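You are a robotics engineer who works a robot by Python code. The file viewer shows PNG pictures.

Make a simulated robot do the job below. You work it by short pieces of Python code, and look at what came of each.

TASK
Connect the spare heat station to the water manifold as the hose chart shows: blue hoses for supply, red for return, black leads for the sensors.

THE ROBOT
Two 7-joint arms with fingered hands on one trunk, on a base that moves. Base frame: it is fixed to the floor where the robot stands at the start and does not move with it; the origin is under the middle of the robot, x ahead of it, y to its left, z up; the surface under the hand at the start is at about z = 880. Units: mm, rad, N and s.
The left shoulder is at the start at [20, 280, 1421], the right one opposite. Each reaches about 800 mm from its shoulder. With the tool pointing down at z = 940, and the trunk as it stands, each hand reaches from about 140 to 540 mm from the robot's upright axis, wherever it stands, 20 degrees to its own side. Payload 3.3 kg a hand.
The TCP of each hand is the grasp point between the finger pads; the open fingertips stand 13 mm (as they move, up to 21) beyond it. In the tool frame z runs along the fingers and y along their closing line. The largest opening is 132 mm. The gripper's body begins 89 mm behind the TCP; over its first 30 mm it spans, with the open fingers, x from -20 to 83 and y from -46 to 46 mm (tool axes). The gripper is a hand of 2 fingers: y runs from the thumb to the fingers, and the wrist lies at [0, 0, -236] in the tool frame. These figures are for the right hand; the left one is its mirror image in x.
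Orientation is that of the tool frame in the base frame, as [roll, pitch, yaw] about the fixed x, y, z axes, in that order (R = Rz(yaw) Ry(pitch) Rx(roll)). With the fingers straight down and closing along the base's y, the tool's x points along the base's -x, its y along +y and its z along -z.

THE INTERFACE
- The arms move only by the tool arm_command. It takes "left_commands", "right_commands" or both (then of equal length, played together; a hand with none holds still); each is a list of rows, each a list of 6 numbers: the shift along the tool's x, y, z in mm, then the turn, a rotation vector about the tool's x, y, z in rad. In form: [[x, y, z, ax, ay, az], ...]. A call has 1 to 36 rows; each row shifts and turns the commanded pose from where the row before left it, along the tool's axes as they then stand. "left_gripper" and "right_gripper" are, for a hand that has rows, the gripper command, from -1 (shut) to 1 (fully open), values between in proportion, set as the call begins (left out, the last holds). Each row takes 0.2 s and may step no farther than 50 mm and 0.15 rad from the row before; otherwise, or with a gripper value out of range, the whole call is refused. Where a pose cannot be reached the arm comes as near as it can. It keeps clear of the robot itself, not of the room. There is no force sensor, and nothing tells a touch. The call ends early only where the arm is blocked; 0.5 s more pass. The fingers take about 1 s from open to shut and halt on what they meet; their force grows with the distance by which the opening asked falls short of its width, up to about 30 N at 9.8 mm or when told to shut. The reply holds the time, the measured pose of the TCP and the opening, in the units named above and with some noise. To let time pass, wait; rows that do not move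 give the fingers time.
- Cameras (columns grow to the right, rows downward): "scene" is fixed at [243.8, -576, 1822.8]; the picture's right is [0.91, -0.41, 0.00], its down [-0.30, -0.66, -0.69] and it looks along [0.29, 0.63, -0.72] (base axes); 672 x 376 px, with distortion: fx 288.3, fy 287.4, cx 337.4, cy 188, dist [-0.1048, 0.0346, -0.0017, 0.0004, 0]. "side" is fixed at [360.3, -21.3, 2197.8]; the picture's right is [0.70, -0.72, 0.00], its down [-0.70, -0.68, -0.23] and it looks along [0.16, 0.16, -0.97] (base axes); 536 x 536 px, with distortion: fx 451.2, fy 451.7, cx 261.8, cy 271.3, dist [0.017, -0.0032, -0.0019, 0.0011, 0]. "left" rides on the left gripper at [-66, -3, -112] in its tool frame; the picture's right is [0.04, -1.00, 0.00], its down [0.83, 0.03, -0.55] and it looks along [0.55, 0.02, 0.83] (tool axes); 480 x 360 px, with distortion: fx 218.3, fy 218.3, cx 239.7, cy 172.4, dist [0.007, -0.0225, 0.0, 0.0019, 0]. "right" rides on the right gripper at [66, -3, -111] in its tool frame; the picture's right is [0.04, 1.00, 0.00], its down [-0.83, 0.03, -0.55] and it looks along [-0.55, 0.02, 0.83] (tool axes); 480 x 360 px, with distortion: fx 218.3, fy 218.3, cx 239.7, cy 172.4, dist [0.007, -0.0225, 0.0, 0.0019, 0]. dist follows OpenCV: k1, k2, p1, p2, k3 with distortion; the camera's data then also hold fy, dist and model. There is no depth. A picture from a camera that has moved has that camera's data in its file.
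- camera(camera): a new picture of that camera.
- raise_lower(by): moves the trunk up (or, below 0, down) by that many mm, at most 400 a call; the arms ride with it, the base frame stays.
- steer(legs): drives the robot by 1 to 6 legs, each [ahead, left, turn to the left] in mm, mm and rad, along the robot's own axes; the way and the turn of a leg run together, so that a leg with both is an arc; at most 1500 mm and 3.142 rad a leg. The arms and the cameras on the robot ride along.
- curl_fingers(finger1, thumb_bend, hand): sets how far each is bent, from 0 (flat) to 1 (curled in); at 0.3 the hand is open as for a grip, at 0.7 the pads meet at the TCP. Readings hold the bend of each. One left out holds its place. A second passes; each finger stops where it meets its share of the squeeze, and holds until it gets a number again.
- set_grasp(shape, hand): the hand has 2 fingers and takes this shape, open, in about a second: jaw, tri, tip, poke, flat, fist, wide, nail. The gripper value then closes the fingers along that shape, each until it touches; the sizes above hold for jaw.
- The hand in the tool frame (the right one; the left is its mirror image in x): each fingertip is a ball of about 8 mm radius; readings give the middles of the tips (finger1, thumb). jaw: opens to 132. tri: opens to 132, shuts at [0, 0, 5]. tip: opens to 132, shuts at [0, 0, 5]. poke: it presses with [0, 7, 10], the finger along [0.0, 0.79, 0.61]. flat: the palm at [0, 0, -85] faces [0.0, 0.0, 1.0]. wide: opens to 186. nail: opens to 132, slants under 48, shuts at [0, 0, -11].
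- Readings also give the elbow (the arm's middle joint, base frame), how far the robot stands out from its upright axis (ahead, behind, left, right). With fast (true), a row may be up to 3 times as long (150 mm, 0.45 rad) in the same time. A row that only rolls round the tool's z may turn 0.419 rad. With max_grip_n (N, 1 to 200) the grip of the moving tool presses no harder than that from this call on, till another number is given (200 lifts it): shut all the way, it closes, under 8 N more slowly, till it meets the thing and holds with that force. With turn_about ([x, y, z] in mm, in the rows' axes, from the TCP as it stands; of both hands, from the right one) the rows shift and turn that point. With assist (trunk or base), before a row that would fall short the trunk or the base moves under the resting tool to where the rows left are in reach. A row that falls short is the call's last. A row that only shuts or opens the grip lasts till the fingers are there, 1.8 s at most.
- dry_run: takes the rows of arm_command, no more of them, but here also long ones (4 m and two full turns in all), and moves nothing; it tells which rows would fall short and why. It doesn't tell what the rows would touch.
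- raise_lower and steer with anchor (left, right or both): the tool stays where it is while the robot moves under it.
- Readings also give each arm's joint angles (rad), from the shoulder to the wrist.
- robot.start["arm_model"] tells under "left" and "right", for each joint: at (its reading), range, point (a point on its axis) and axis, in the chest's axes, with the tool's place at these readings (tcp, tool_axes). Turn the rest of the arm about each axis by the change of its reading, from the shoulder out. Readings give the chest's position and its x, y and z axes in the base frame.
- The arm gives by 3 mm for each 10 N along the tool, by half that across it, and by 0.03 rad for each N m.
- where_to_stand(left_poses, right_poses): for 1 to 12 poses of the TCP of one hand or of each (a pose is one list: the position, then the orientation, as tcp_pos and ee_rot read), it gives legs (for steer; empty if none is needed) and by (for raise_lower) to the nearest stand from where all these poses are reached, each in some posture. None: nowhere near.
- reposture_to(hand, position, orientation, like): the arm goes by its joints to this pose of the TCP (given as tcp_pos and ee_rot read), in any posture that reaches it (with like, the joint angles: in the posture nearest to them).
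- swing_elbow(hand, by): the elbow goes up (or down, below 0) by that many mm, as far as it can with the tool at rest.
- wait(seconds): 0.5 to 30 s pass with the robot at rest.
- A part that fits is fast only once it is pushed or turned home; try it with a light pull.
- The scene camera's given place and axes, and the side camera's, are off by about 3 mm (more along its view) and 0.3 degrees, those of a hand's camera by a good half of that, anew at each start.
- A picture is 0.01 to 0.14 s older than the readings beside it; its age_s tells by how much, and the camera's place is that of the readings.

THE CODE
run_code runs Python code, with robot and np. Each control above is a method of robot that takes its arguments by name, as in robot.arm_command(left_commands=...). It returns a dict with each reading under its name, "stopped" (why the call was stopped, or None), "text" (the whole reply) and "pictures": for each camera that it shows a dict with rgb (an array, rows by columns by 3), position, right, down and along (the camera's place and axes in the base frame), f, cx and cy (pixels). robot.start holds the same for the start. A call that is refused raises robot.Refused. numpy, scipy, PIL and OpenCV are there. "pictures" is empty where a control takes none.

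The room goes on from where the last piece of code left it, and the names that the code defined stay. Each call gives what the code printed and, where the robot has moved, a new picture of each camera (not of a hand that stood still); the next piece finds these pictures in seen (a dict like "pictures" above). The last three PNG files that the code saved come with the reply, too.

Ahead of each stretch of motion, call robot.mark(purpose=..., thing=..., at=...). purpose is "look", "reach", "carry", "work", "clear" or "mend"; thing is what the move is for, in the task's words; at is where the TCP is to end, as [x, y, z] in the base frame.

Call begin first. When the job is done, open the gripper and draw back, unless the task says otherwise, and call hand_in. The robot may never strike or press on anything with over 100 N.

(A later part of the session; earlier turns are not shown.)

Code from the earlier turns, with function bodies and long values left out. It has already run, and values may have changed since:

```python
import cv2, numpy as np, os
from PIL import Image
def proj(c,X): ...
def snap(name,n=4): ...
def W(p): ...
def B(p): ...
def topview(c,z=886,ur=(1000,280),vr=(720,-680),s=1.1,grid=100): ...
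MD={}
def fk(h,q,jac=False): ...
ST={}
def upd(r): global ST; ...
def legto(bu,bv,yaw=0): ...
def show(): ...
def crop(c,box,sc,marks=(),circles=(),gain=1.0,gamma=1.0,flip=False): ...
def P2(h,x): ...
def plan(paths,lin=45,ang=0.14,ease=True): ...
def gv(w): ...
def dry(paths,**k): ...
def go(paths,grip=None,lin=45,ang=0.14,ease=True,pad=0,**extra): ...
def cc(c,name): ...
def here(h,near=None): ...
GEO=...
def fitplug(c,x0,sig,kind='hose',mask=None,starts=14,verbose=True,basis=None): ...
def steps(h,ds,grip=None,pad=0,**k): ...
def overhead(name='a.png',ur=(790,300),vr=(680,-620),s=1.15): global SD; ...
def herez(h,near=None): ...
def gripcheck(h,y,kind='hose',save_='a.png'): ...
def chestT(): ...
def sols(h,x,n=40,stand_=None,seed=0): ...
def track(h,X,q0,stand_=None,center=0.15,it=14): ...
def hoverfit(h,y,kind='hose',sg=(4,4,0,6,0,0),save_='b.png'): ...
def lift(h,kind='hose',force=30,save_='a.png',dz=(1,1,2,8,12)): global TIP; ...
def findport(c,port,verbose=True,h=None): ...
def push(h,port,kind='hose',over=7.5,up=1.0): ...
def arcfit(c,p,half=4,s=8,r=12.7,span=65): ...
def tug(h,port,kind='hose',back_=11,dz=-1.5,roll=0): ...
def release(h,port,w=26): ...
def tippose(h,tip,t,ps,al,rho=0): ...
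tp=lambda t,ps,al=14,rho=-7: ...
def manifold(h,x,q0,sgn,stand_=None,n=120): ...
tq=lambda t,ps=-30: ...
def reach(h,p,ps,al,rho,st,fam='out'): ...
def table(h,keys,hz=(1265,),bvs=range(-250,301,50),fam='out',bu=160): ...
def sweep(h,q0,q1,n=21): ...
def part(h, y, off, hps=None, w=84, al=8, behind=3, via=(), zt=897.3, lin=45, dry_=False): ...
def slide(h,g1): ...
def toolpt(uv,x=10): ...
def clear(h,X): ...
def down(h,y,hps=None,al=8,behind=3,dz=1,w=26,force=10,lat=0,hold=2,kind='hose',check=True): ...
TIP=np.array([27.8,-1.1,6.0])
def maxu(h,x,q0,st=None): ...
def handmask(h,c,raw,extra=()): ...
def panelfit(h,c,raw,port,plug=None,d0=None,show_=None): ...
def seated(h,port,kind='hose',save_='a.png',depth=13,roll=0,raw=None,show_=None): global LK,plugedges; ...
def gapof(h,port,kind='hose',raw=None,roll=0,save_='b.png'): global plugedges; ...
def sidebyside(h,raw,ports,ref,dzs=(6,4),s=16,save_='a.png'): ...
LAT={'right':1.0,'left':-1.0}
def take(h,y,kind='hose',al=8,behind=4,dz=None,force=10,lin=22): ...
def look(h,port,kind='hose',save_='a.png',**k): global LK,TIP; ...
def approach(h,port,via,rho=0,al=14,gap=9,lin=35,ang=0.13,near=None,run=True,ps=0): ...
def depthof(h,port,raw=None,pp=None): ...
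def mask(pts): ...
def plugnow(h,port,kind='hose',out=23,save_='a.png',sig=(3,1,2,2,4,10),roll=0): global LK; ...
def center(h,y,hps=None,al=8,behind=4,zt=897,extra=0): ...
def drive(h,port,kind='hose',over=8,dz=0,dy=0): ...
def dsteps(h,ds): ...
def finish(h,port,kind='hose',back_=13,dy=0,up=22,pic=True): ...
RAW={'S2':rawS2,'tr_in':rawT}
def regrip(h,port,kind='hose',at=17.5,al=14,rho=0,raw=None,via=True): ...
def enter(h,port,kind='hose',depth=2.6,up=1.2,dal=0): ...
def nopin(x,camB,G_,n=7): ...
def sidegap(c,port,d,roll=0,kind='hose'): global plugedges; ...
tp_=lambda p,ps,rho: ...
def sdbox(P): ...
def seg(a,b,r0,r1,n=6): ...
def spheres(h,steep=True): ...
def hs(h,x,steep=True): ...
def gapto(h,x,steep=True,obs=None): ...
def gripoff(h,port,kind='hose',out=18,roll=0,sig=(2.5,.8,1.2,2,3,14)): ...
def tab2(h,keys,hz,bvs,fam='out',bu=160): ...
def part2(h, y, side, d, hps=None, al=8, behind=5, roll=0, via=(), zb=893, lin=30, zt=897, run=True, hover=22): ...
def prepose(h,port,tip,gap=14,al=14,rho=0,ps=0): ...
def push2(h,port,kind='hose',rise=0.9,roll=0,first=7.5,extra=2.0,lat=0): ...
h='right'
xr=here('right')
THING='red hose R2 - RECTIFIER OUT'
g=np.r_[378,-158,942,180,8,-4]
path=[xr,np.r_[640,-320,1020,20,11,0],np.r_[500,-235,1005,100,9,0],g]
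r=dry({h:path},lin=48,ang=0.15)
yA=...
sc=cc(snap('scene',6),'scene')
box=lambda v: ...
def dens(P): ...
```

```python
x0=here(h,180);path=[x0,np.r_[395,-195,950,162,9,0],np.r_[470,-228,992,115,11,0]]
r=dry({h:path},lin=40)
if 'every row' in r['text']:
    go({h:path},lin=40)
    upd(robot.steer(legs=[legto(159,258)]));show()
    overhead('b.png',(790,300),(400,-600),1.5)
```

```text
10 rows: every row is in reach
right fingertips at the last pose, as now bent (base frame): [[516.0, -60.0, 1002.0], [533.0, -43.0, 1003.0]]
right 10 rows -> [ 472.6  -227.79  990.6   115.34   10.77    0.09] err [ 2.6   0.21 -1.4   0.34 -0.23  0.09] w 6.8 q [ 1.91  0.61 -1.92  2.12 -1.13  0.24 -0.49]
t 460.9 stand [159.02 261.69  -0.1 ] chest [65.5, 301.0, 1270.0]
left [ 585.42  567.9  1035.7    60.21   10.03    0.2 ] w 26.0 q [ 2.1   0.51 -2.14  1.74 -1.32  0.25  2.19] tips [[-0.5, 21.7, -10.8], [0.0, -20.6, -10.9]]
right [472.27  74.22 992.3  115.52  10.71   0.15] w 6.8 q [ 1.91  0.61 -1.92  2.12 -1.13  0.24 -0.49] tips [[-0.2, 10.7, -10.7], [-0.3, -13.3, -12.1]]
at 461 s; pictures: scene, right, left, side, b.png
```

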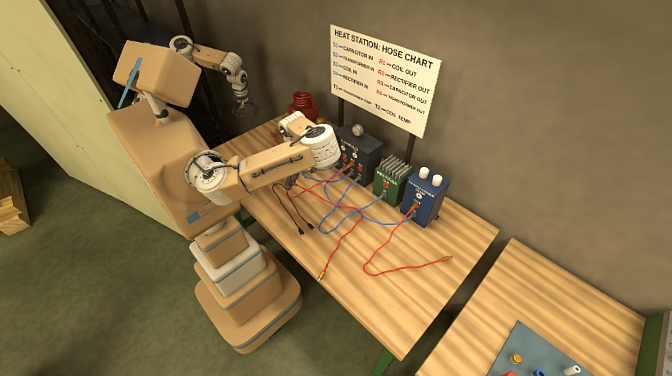

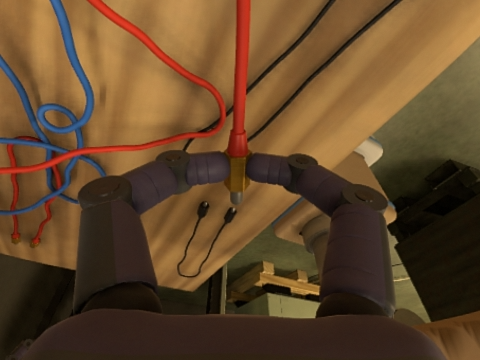

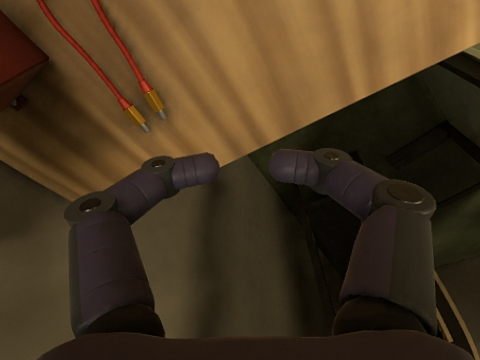

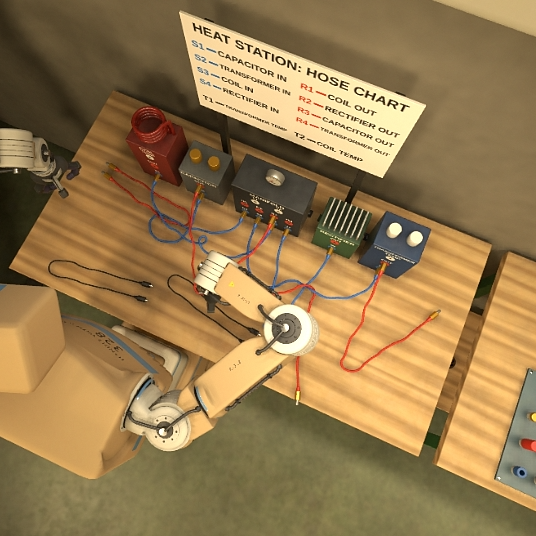

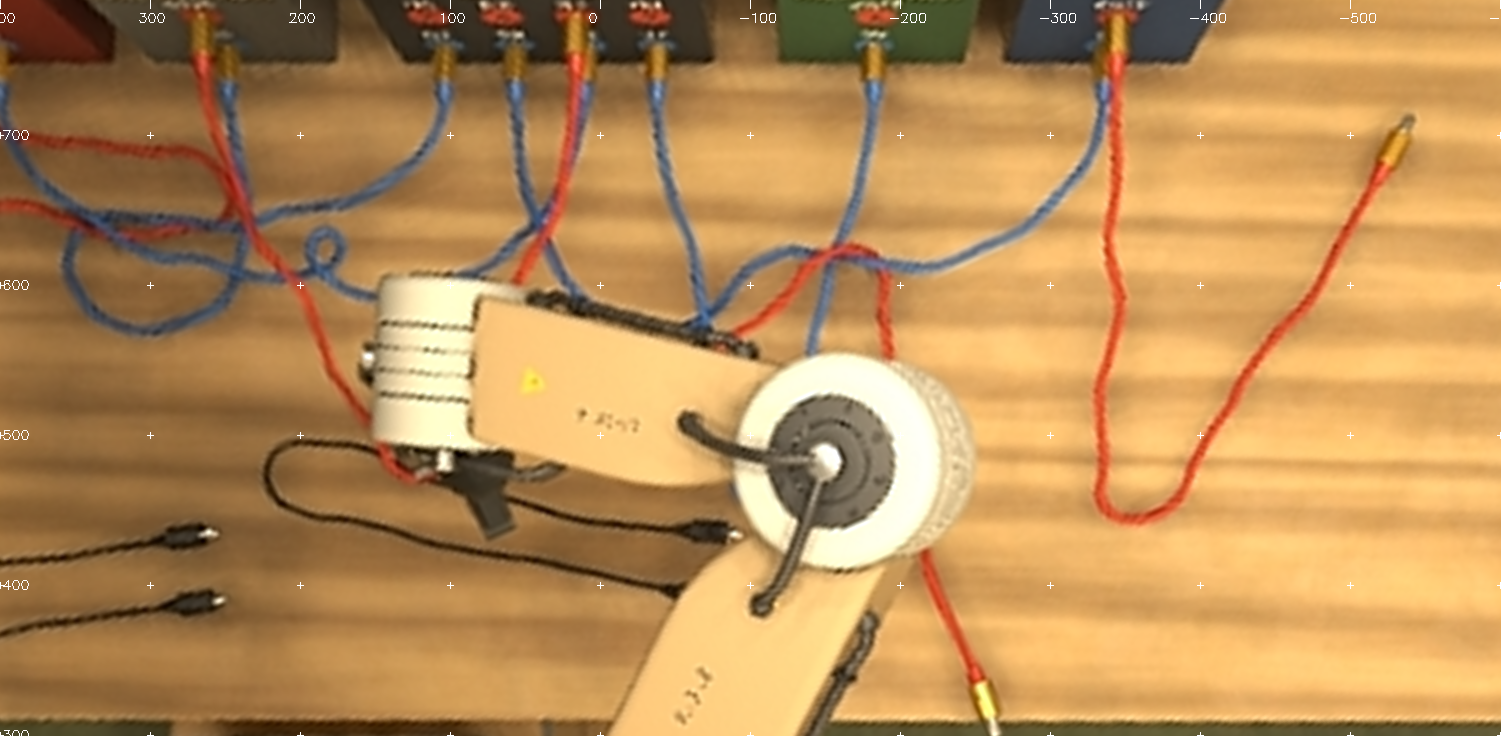

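```python
via=[np.r_[545,150,1005,88,12,0],np.r_[635,150,1005,50,13,-5],np.r_[675,85,992,14,14,-13]]
pp=prepose(h,'R2',TIP,gap=6,al=14,rho=-17);path=[herez(h,115)]+via+[pp+[-22,2,8,0,0,0],pp]
OBS=np.vstack([seg((745,v_,z_),(715,v_,z_),8,7) for v_,z_ in[(4.6,975),(237,975),(96.6,920),(50.6,920),(4.6,920)]]+[seg((715,5,975),(660,22,945),4,4,10),seg((715,237,975),(660,225,945),4,4,10)])
X=plan({h:path},lin=38,ang=.13)[h];print([np.round(gapto(h,x,False),0).tolist() for x in X])
r=dry({h:path},lin=38,ang=.13)
if 'every row' in r['text']:
    go({h:path},lin=38,ang=.13);show()
    overhead('b.png',(790,280),(400,-600),1.5)
```

```text
[[207.0, 157.0], [195.0, 152.0], [175.0, 146.0], [157.0, 141.0], [140.0, 135.0], [124.0, 123.0], [109.0, 114.0], [96.0, 110.0], [85.0, 106.0], [76.0, 101.0], [69.0, 95.0], [65.0, 91.0], [62.0, 86.0], [61.0, 74.0], [60.0, 62.0], [58.0, 49.0], [53.0, 33.0], [40.0, 13.0], [26.0, 2.0]]
18 rows: every row is in reach
right fingertips at the last pose, as now bent (base frame): [[649.0, 301.0, 968.0], [656.0, 279.0, 975.0]]
right 18 rows -> [714.78  45.53 962.5   -0.09  14.11 -17.24] err [-0.31 -2.37  1.74 -0.09  0.11 -0.24] w 6.9 q [ 1.74 -0.08 -2.19  0.81 -1.28  0.16  0.88]
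t 465.6 stand [159.1  261.34  -0.1 ] chest [66.1, 302.1, 1266.3]
left [ 585.57  567.74 1035.7    60.21   10.03    0.2 ] w 26.0 q [ 2.11  0.51 -2.13  1.75 -1.32  0.26  2.19] tips [[-0.5, 21.7, -10.8], [0.0, -20.6, -10.9]]
right [714.78  45.53 962.5   -0.09  14.11 -17.24] w 6.9 q [ 1.74 -0.08 -2.19  0.81 -1.28  0.16  0.88] tips [[-0.2, 10.7, -10.7], [-0.3, -13.3, -12.1]]
at 466 s; pictures: scene, right, side, b.png
```

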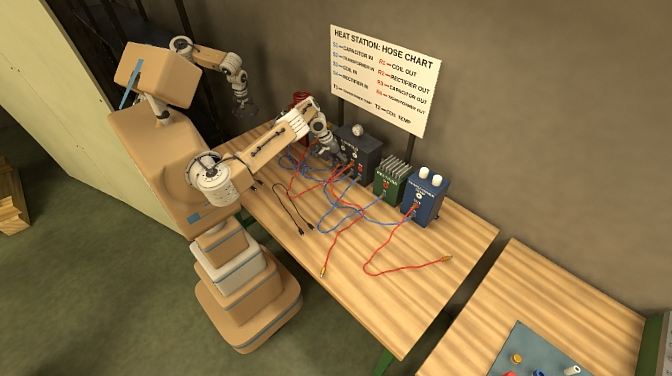

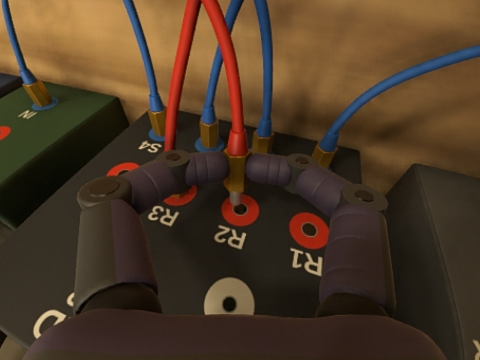

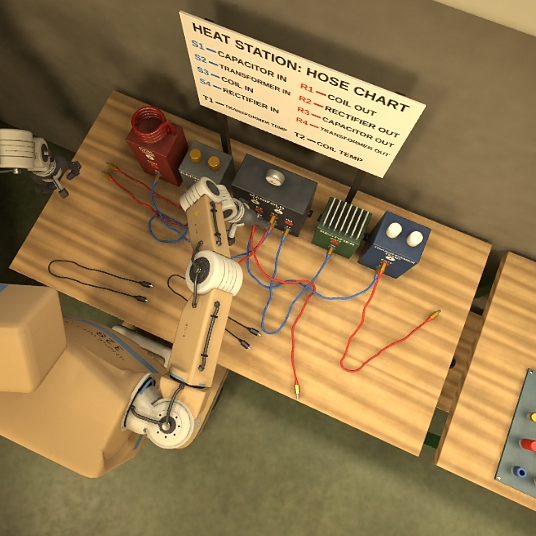

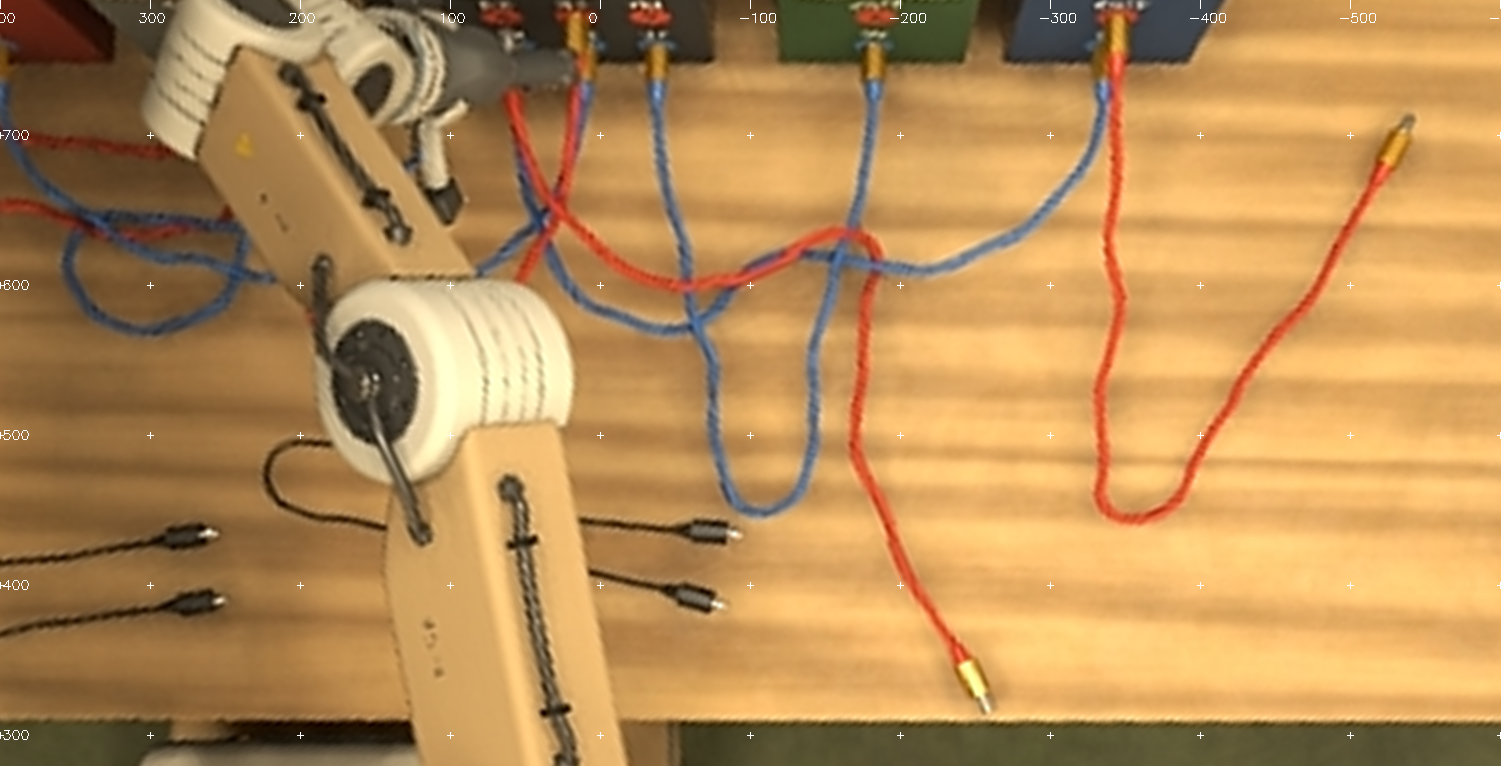

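```python
look(h,'R2');d=LK['d']
dsteps(h,[(d[0],d[1],d[2]),(3.6,0,0),(0,2,8,0,0,0),(8,0,0),(8,0,0)])
x=here(h);X=[x+np.r_[a,0,6,0,0,0] for a in(0,8,16,22,28,32)]
for e,mg,q in track(h,X,ST['right_joint angles']): print(round(e,1),round(mg,2),q)
print(B(np.array(ST['right_elbow'])))
```

```text
fit [714.67  46.11 970.47   3.54  11.15 -18.7 ] score -0.727 next [ 0.15 -0.06 -0.13  0.01  0.09 -0.01] -0.726
 in hand (fwd,left,up) [ 3.17 -1.53  6.78] yaw/pitch/roll [ 0.08 -2.33 -1.  ] tip [29.15 -1.49  5.72]
panel shift [-0.23  0.08 -1.11] pts 137 rings 6
tip->port [ 8.24  3.   -1.32] plug yaw/pitch [ 3.54 11.15]
right hand would fall short: row 5 (row 5: joint 3 at its end (1 is at the shoulder); short by 4.0 mm and 0.0 rad; another posture of the arm reaches the last pose; with assist the robot looks for a place from which the rows are in reach)
0.0 0.15 [ 1.72 -0.1  -2.16  0.73 -1.31  0.15  0.82]
0.0 0.15 [ 1.68 -0.16 -2.19  0.57 -1.32  0.19  0.74]
0.0 0.17 [ 1.66 -0.23 -2.35  0.44 -1.27  0.36  0.72]
0.0 0.02 [ 1.67 -0.26 -2.55  0.46 -1.17  0.53  0.83]
74.0 0.0 [ 1.66 -0.29 -2.57  0.43 -1.1   0.65  0.88]
122.1 0.0 [ 1.67 -0.3  -2.57  0.44 -1.05  0.71  0.93]
[ 467.33   25.23 1296.  ]
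at 466 s; pictures: scene, side, a.png
```

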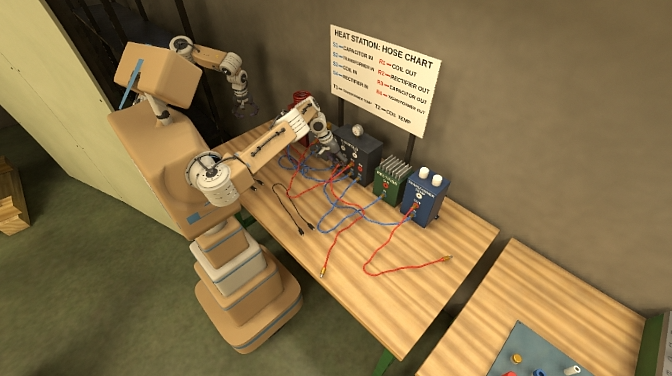

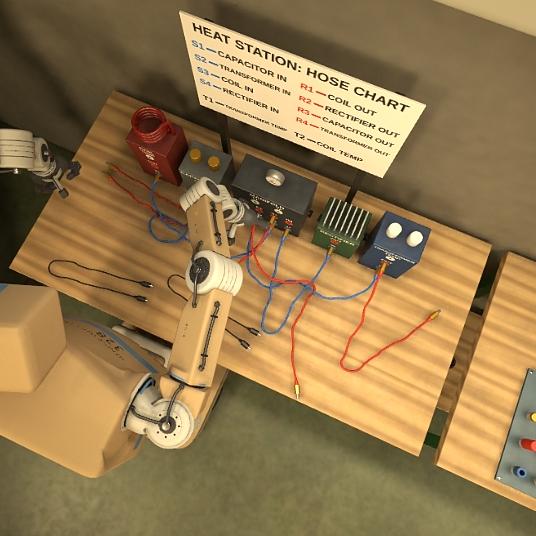

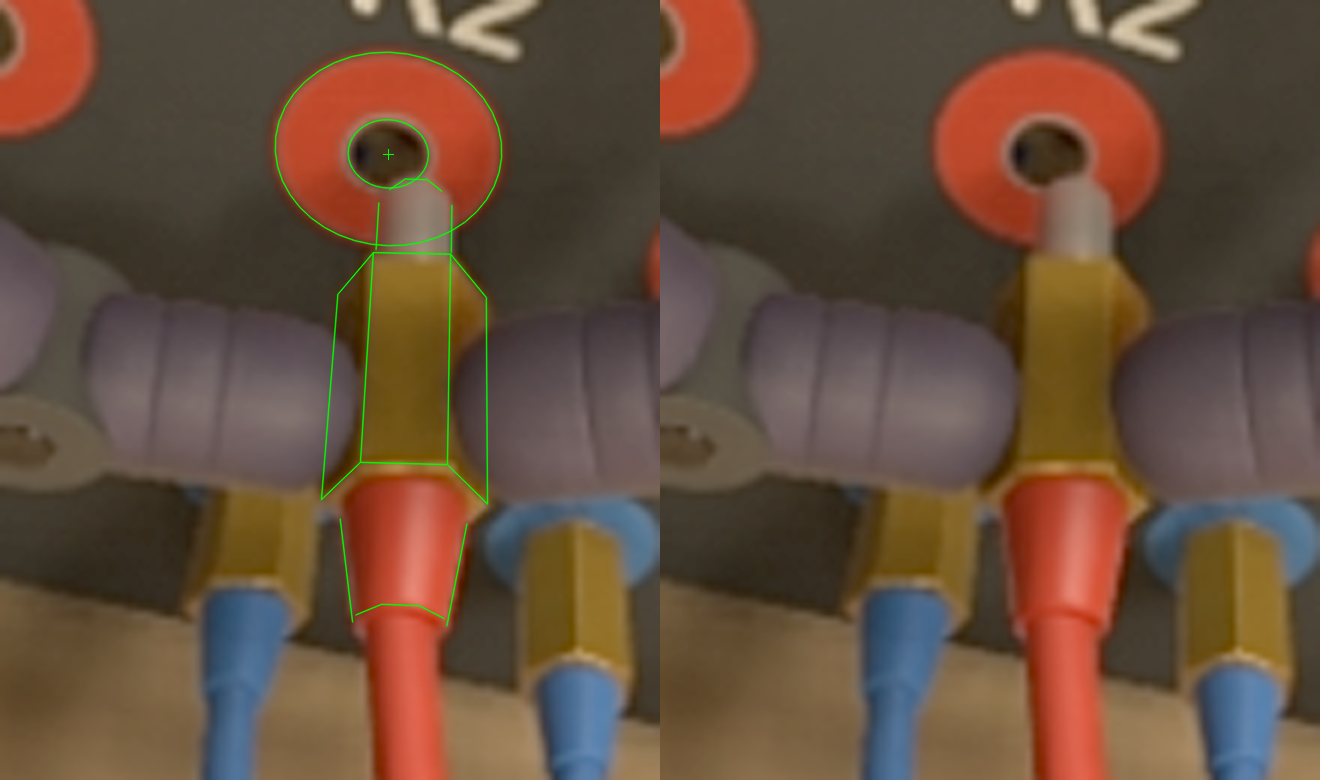

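```python
st=(159.1,261.3,1266,0);q,e,mg=reach(h,x[:3],0,14,-17,st,'down');cp,cR=chestT();p,R,pts=fk(h,q);print(q,mg,B(cp+cR@np.array(pts[3])))
p,R,pts=fk(h,np.array(ST['right_joint angles']));print(B(cp+cR@np.array(pts[3])),B(cp+cR@np.array(pts[0])),B(cp+cR@np.array(pts[6])))
```

```text
[ 0.91 -0.07 -0.26  1.09 -0.62 -1.87 -0.79] 0.13482330640671214 [ 424.87    6.97 1107.  ]
[ 469.12   24.18 1294.25] [ 181.29   44.61 1266.84] [ 665.83   95.19 1133.65]
at 466 s; pictures: none, as the robot has not moved
```

```python
q0=np.array(ST['right_joint angles']);lo,hi=MD[h]['rng'].T;print(lo,hi)
for sg in(1,-1):
    Mq=manifold(h,x,q0,sg,n=90)
    for q in Mq[::6]:
        el=B(cp+cR@fk(h,q)[2][3]);tr=track(h,X,q,center=0.0)
        print(sg,q,'elbow',el,'mg %.2f'%np.minimum(q-lo,hi-q).min(),'end e%.1f mg%.2f q4 %.2f'%(tr[-1][0],tr[-1][1],tr[-1][2][3]))
```

```text
[-1.15 -0.4  -2.57  0.03 -1.47 -2.01 -3.  ] [2.97 2.57 2.57 2.51 1.47 2.01 3.  ]
1 [ 1.72 -0.11 -2.22  0.75 -1.27  0.19  0.86] elbow [ 468.05   33.02 1288.71] mg 0.19 end e122.1 mg0.00 q4 0.44
1 [ 1.81 -0.15 -2.49  0.9  -1.07  0.39  1.07] elbow [ 464.46   39.18 1309.42] mg 0.08 end e122.1 mg0.00 q4 0.44
-1 [ 1.72 -0.11 -2.22  0.75 -1.27  0.19  0.86] elbow [ 468.05   33.02 1288.71] mg 0.19 end e122.1 mg0.00 q4 0.44
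-1 [ 1.63 -0.09 -1.93  0.6  -1.41 -0.06  0.67] elbow [ 469.01   32.22 1271.19] mg 0.06 end e122.1 mg0.00 q4 0.44
at 466 s; pictures: none, as the robot has not moved
```

```python
for da in(2,3,4,5):
    ds=[(d[0],d[1],d[2]),(3.6,0,0),(0,2,8,0,da*.25,0),(8,0,1,0,da*.4,0),(8,0,0,0,da*.35,0),(3,0,0)]
    print(da,end=' ');dsteps(h,ds)
    Xx=[x]
    for d_ in ds: Xx.append(Xx[-1]+np.r_[d_,[0]*(6-len(d_))])
    print([(round(mg,2),round(q[3],2),round(q[2],2)) for e,mg,q in track(h,Xx,q0)])
```

```text
2 every row is in reach
[(np.float64(0.16), np.float64(0.72), np.float64(-2.16)), (np.float64(0.16), np.float64(0.53), np.float64(-2.2)), (np.float64(0.17), np.float64(0.46), np.float64(-2.26)), (np.float64(0.15), np.float64(0.5), np.float64(-2.21)), (np.float64(0.17), np.float64(0.44), np.float64(-2.31)), (np.float64(0.1), np.float64(0.44), np.float64(-2.47)), (np.float64(0.0), np.float64(0.45), np.float64(-2.56))]
3 every row is in reach
[(np.float64(0.16), np.float64(0.72), np.float64(-2.16)), (np.float64(0.16), np.float64(0.53), np.float64(-2.2)), (np.float64(0.17), np.float64(0.46), np.float64(-2.26)), (np.float64(0.15), np.float64(0.52), np.float64(-2.18)), (np.float64(0.17), np.float64(0.46), np.float64(-2.2)), (np.float64(0.17), np.float64(0.42), np.float64(-2.28)), (np.float64(0.15), np.float64(0.42), np.float64(-2.4))]
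4 every row is in reach
[(np.float64(0.16), np.float64(0.72), np.float64(-2.16)), (np.float64(0.16), np.float64(0.53), np.float64(-2.2)), (np.float64(0.17), np.float64(0.46), np.float64(-2.26)), (np.float64(0.14), np.float64(0.54), np.float64(-2.16)), (np.float64(0.15), np.float64(0.52), np.float64(-2.13)), (np.float64(0.17), np.float64(0.47), np.float64(-2.12)), (np.float64(0.19), np.float64(0.4), np.float64(-2.19))]
5 every row is in reach
[(np.float64(0.16), np.float64(0.72), np.float64(-2.16)), (np.float64(0.16), np.float64(0.53), np.float64(-2.2)), (np.float64(0.17), np.float64(0.46), np.float64(-2.26)), (np.float64(0.14), np.float64(0.56), np.float64(-2.13)), (np.float64(0.15), np.float64(0.57), np.float64(-2.09)), (np.float64(0.16), np.float64(0.56), np.float64(-2.05)), (np.float64(0.16), np.float64(0.48), np.float64(-2.04))]
at 466 s; pictures: scene, side
```

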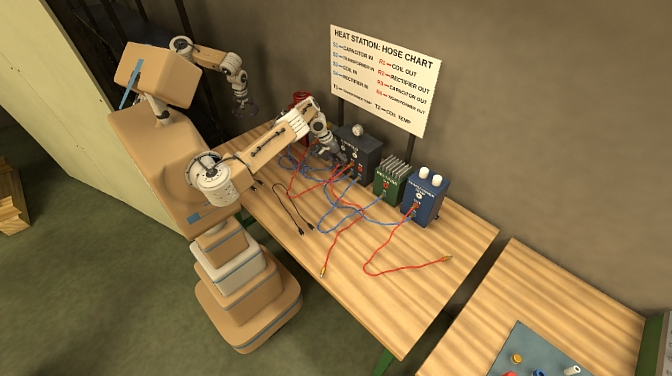

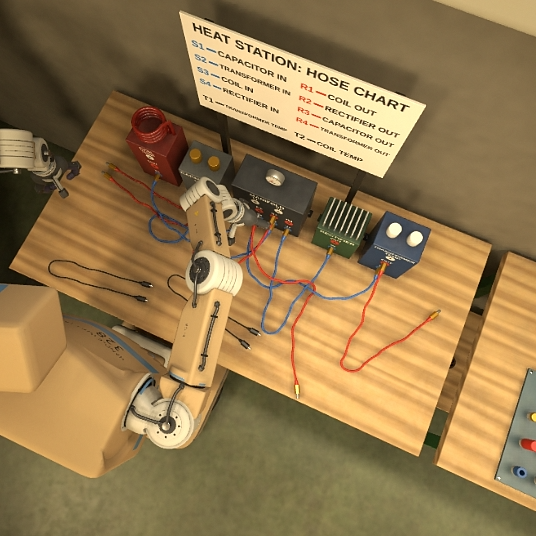

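```python
y=enter(h,'R2',depth=3.6,up=2.8,dal=1.5);print(ST['chest position'],ST['right_joint angles'])
```

```text
steps [724.73  50.47 964.    -0.18  15.27 -17.14] moved [11.49  5.09  0.99 -0.1   1.22  0.2 ] asked [12.02  5.41  6.39  0.    1.5   0.  ] w 5.9 t 467.1
panel shift [ 0.69  0.16 -1.07] pts 175 rings 8
fit [723.17  50.57 972.74   0.51   4.88 -18.21] score -0.728 next [ 0.79 -0.16 -0.61  0.08  0.62  0.8 ] -0.728
tip-port [-0.21  0.05  0.73] TCP-port [-24.56  -0.28 -10.23] w 5.9
[65.6, 301.8, 1265.7] [1.717, -0.119, -2.217, 0.724, -1.262, 0.18, 0.848]
at 467 s; pictures: scene, right, side, a.png
```

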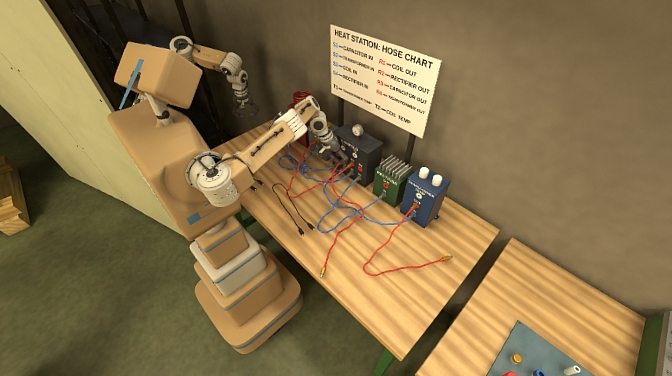

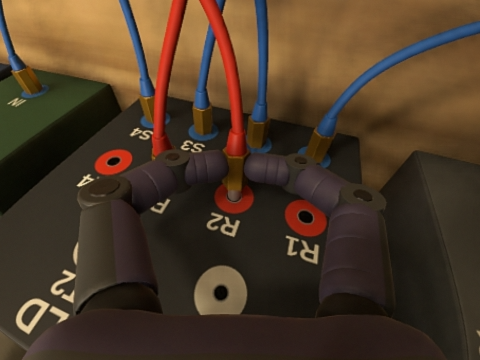

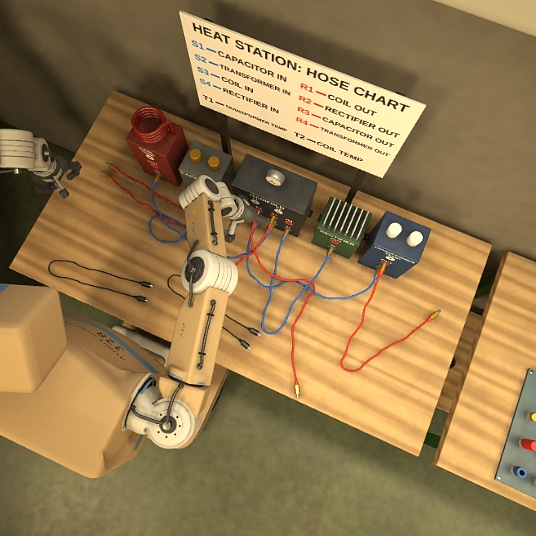

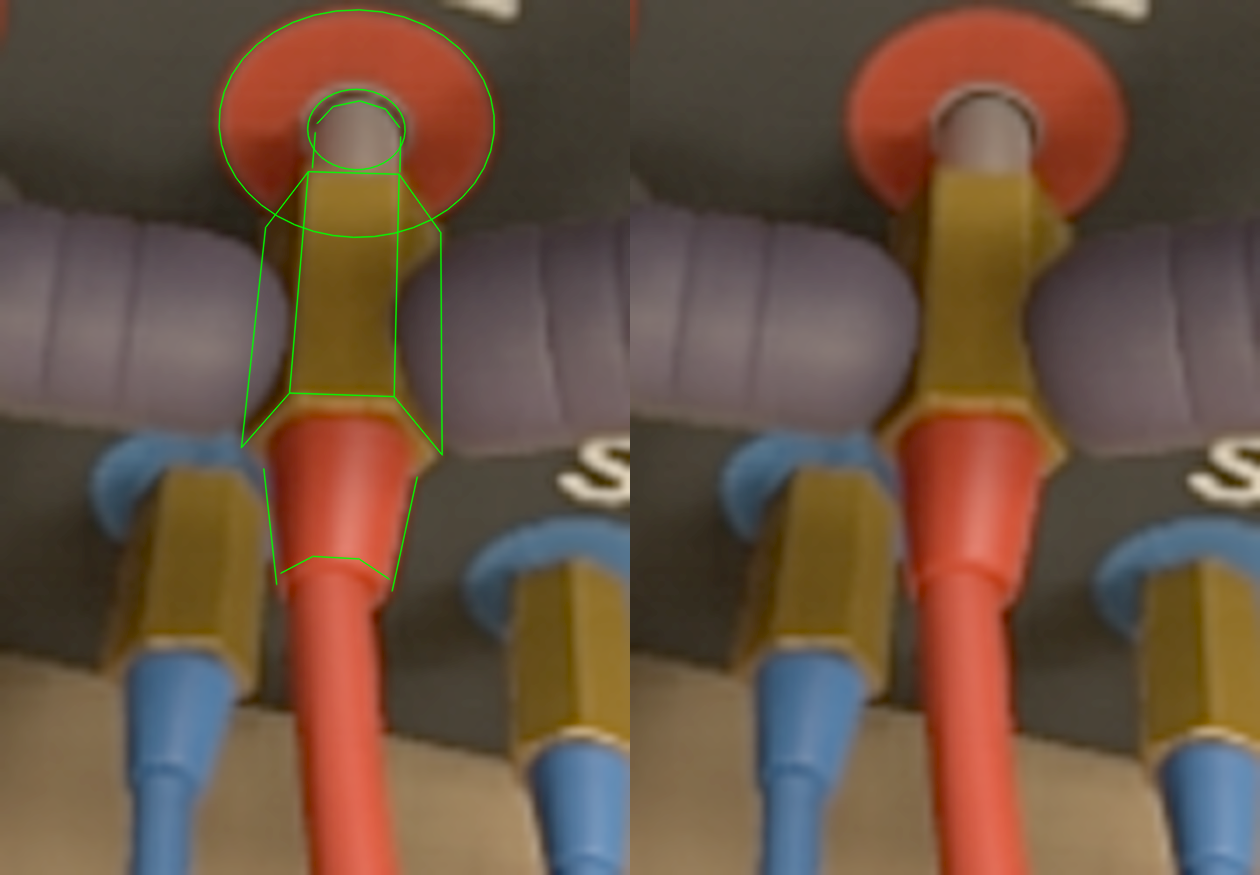

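```python
steps(h,[(1.5,0.2,1.0,0,0.3,0),(1.5,0.2,1.2,0,0.3,0),(1.5,0,0.6,0,0.3,0)],max_grip_n=30);y=gripoff(h,'R2',out=22.5,roll=-18,sig=(2,1,1,2,2.5,6));print(ST['chest position'],ST['right_joint angles'])
```

```text
steps [729.24  50.54 967.43   0.    15.93 -16.89] moved [4.51 0.07 3.43 0.18 0.66 0.25] asked [4.5 0.4 2.8 0.  0.9 0. ] w 5.2 t 467.9
panel shift [ 1.76 -0.29 -0.45] pts 204 rings 8
fit [728.69  49.7  974.28  -1.15   1.67 -18.44] score -0.709 next [ 0.07 -0.01 -0.02  0.02  0.11  0.44] -0.709
tip-port [ 4.31 -1.14  0.19] TCP-port [-21.12   0.23  -7.43] w 5.2
axis passes the hand at (fwd,left,up) [-0.   -2.77  6.54] -1.2 from the body centre
[65.4, 302.0, 1265.7] [1.721, -0.113, -2.213, 0.724, -1.255, 0.175, 0.843]
at 468 s; pictures: scene, right, side, a.png
```

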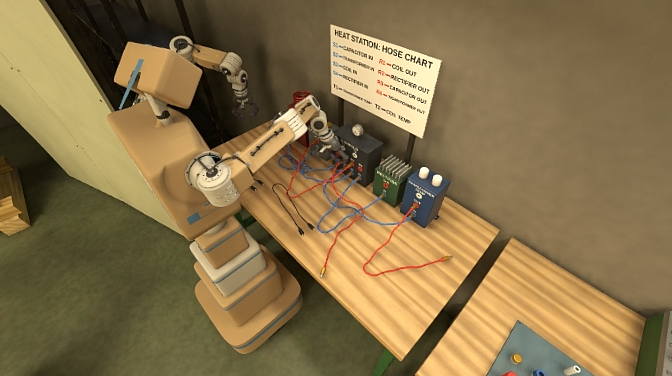

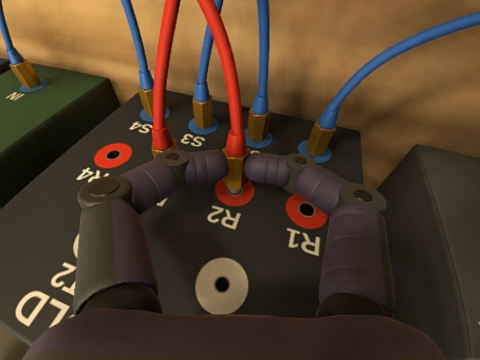

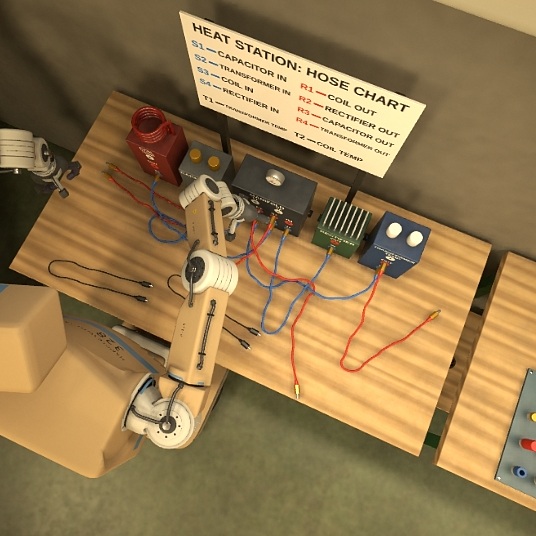

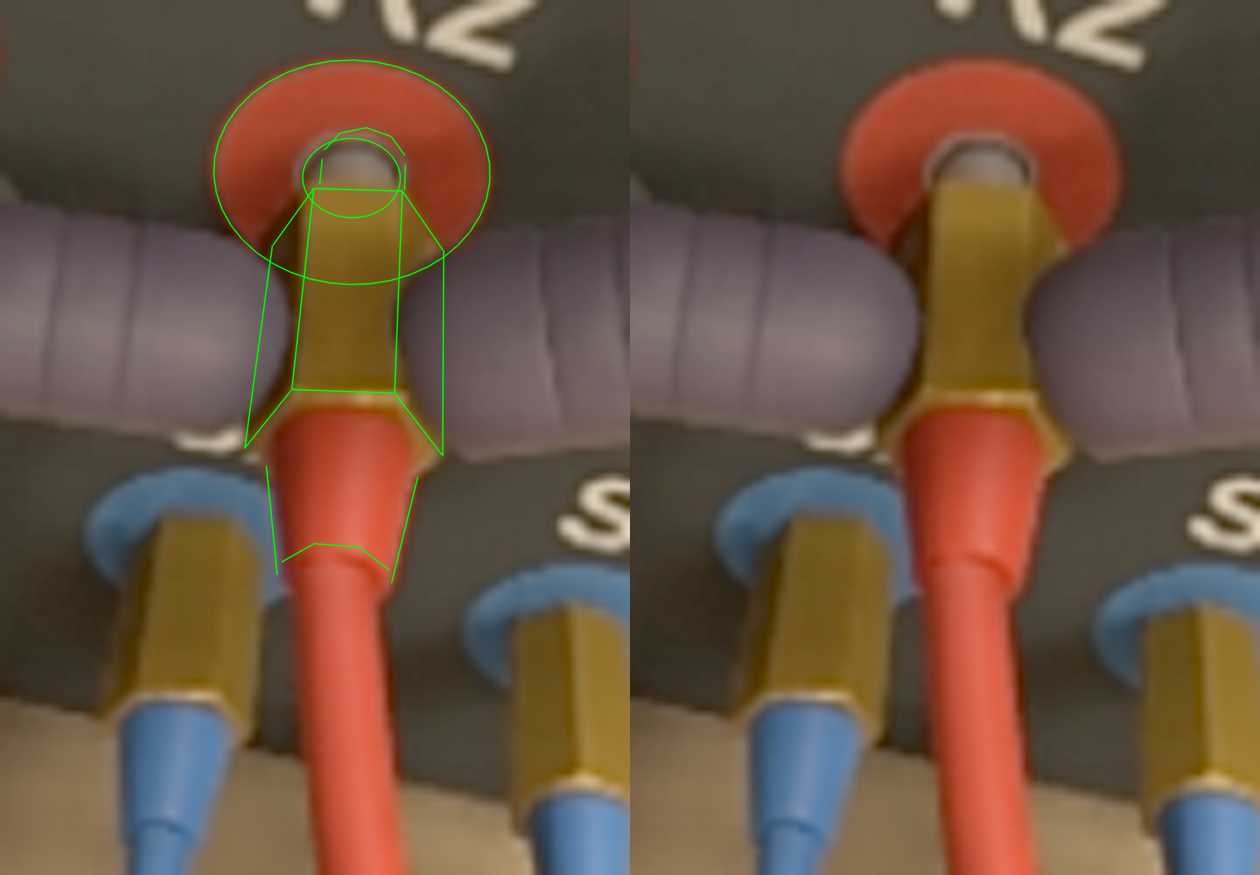

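```python
def push2(h,port,kind='hose',rise=0.9,roll=0,first=7.5,extra=2.0,lat=0,dal=0):
    d0=-LK['d'][0];t0=LK['pp'][0]-here(h)[0];Lp=GEO[kind]['Lp'];arm=GEO[kind]['Lb']/2
    steps(h,[(first/3+dal*first*.04,lat*a,rise*a,0,dal*first/3,0) for a in(.55,.3,.15)],max_grip_n=30)
    y=gripoff(h,port,kind,out=arm+Lp-d0-first+3.5,roll=roll,sig=(2.5,1,1,2,2.5,6));d1=-LK['d'][0];adv=t0-(LK['pp'][0]-here(h)[0])
    print('hand advanced %.1f, plug %.1f, chest'%(adv,d1-d0),ST['chest position'])
    if adv>first*0.36 and d1-d0>first*0.36:
        tot=Lp-d1+extra;n=max(1,int(np.ceil(tot/2.6)))
        steps(h,[(tot/n*(1+dal*.12),0,0,0,dal*tot/n,0)]*n,max_grip_n=30);y=gripoff(h,port,kind,out=arm+1.5,roll=roll,sig=(2.5,.6,.6,1.5,1.5,8))
        if kind=='hose': depthof(h,port,pp=LK['pp'])
        print(ST['chest position'],ST[h+'_joint angles']);return True
    return False
push2(h,'R2',rise=1.0,roll=-18,first=7,dal=0.17)
```

```text
steps [732.1   52.11 966.69   0.01  16.75 -17.07] moved [ 2.86  1.57 -0.74  0.01  0.81 -0.18] asked [7.14 0.   1.   0.   1.19 0.  ] w 5.3 t 468.8
panel shift [ 1.44  1.11 -2.09] pts 203 rings 8
fit [731.63  51.1  972.72  -1.32  -1.83 -17.16] score -0.673 next [-0.03 -0.    0.02 -0.03 -0.02  0.01] -0.672
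tip-port [ 7.57 -1.21 -1.33] TCP-port [-17.94   0.4   -6.52] w 5.3
axis passes the hand at (fwd,left,up) [ 0.   -2.72  5.75] -1.2 from the body centre
hand advanced 3.2, plug 3.3, chest [64.1, 301.7, 1266.0]
steps [739.19  51.99 968.89   0.02  18.13 -16.98] moved [ 7.09 -0.13  2.2   0.01  1.39  0.09] asked [8.6  0.   0.   0.   1.43 0.  ] w 5.5 t 470.0
panel shift [ 2.18  0.5  -0.45] pts 207 rings 10
fit [739.55  50.86 974.1    0.57   1.65 -15.74] score -0.629 next [-0.24  0.01  0.05 -0.14  0.77 -0.36] -0.627
tip-port [14.75  0.02  0.  ] TCP-port [-11.6    0.89  -5.96] w 5.5
axis passes the hand at (fwd,left,up) [ 0.   -2.6   4.84] -1.9 from the body centre
R2 cone starts 26.0 mm from the panel [26. 26. 26.]
[61.1, 300.4, 1265.7] [1.703, -0.134, -2.234, 0.663, -1.222, 0.171, 0.819]
at 470 s; pictures: scene, right, side, a.png
```

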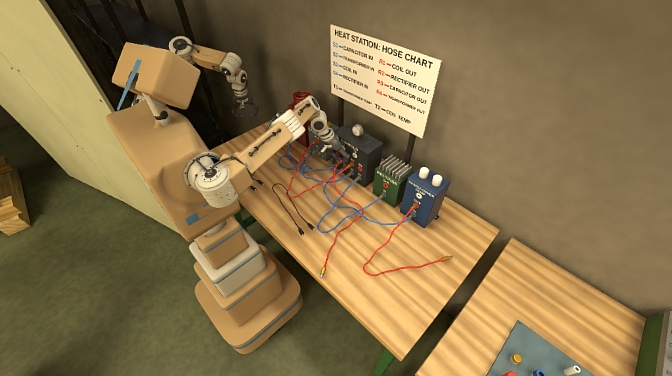

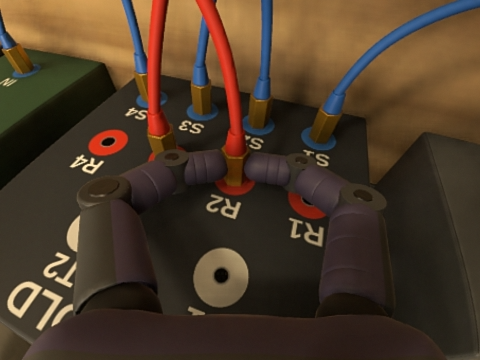

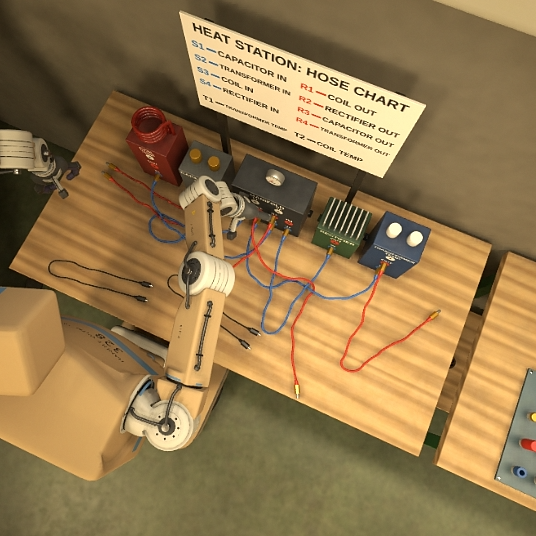

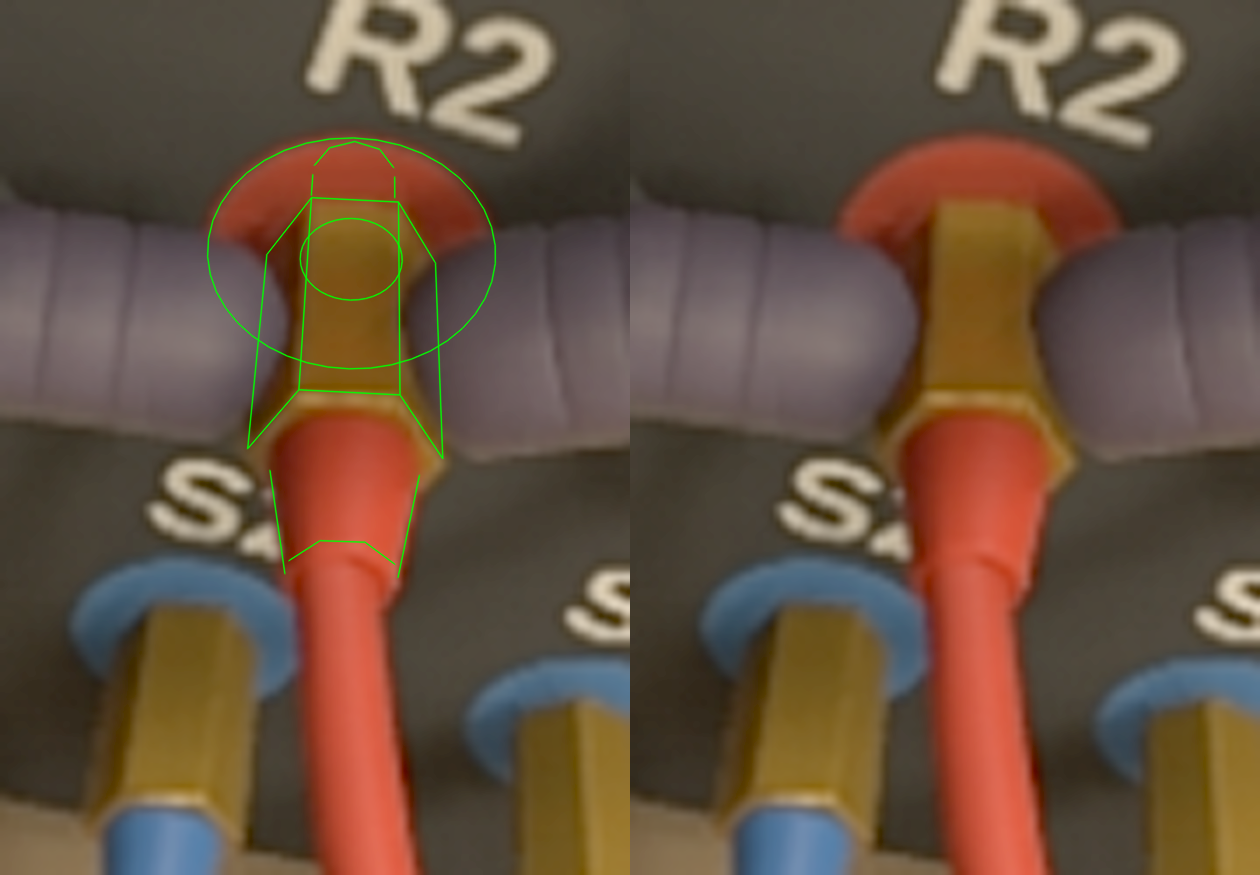

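```python
finish(h,'R2',back_=11.5,dy=5,up=22)
sidebyside(h,RAW['R2'],['R2','R3','S1','S2'],'R2',dzs=(5,))
cR=cc(RAW['R2'],h);Image.fromarray(crop(cR,(0,0,300,200),4,flip=True,gamma=0.7)).save('b.png')
sd=cc(snap('side',10),'side');sc=cc(snap('scene',10),'scene')
u,v=proj(sd,W([612,-170,895])).astype(int);a=crop(sd,(u-25,v-25,u+25,v+25),12)
u,v=proj(sc,W([612,-170,895])).astype(int);b=crop(sc,(u-20,v-20,u+20,v+20),15)
Image.fromarray(np.hstack([a,b])).save('c.png')
```

```text
steps [738.87  51.37 969.25  -0.19  19.08 -17.01] moved [-0.32 -0.61  0.35 -0.21  0.94 -0.03] asked [-11.5   0.   -1.    0.    0.    0. ] w 7.5 t 471.1
steps [712.36  57.19 993.09  -0.15  19.13 -16.92] moved [-26.51   5.81  23.85   0.04   0.05   0.09] asked [-24.   5.  22.   0.   0.   0.] w 25.6 t 473.3
panel shift [ 1.6   0.22 -0.35] pts 246 rings 10
R2 cone starts 25.6 mm from the panel [25.6 25.7 25.5]
panel shift [ 1.6   0.22 -0.35] pts 246 rings 10
panel shift [ 1.6   0.22 -0.35] pts 246 rings 10
at 473 s; pictures: scene, right, side, a.png, b.png, c.png
```

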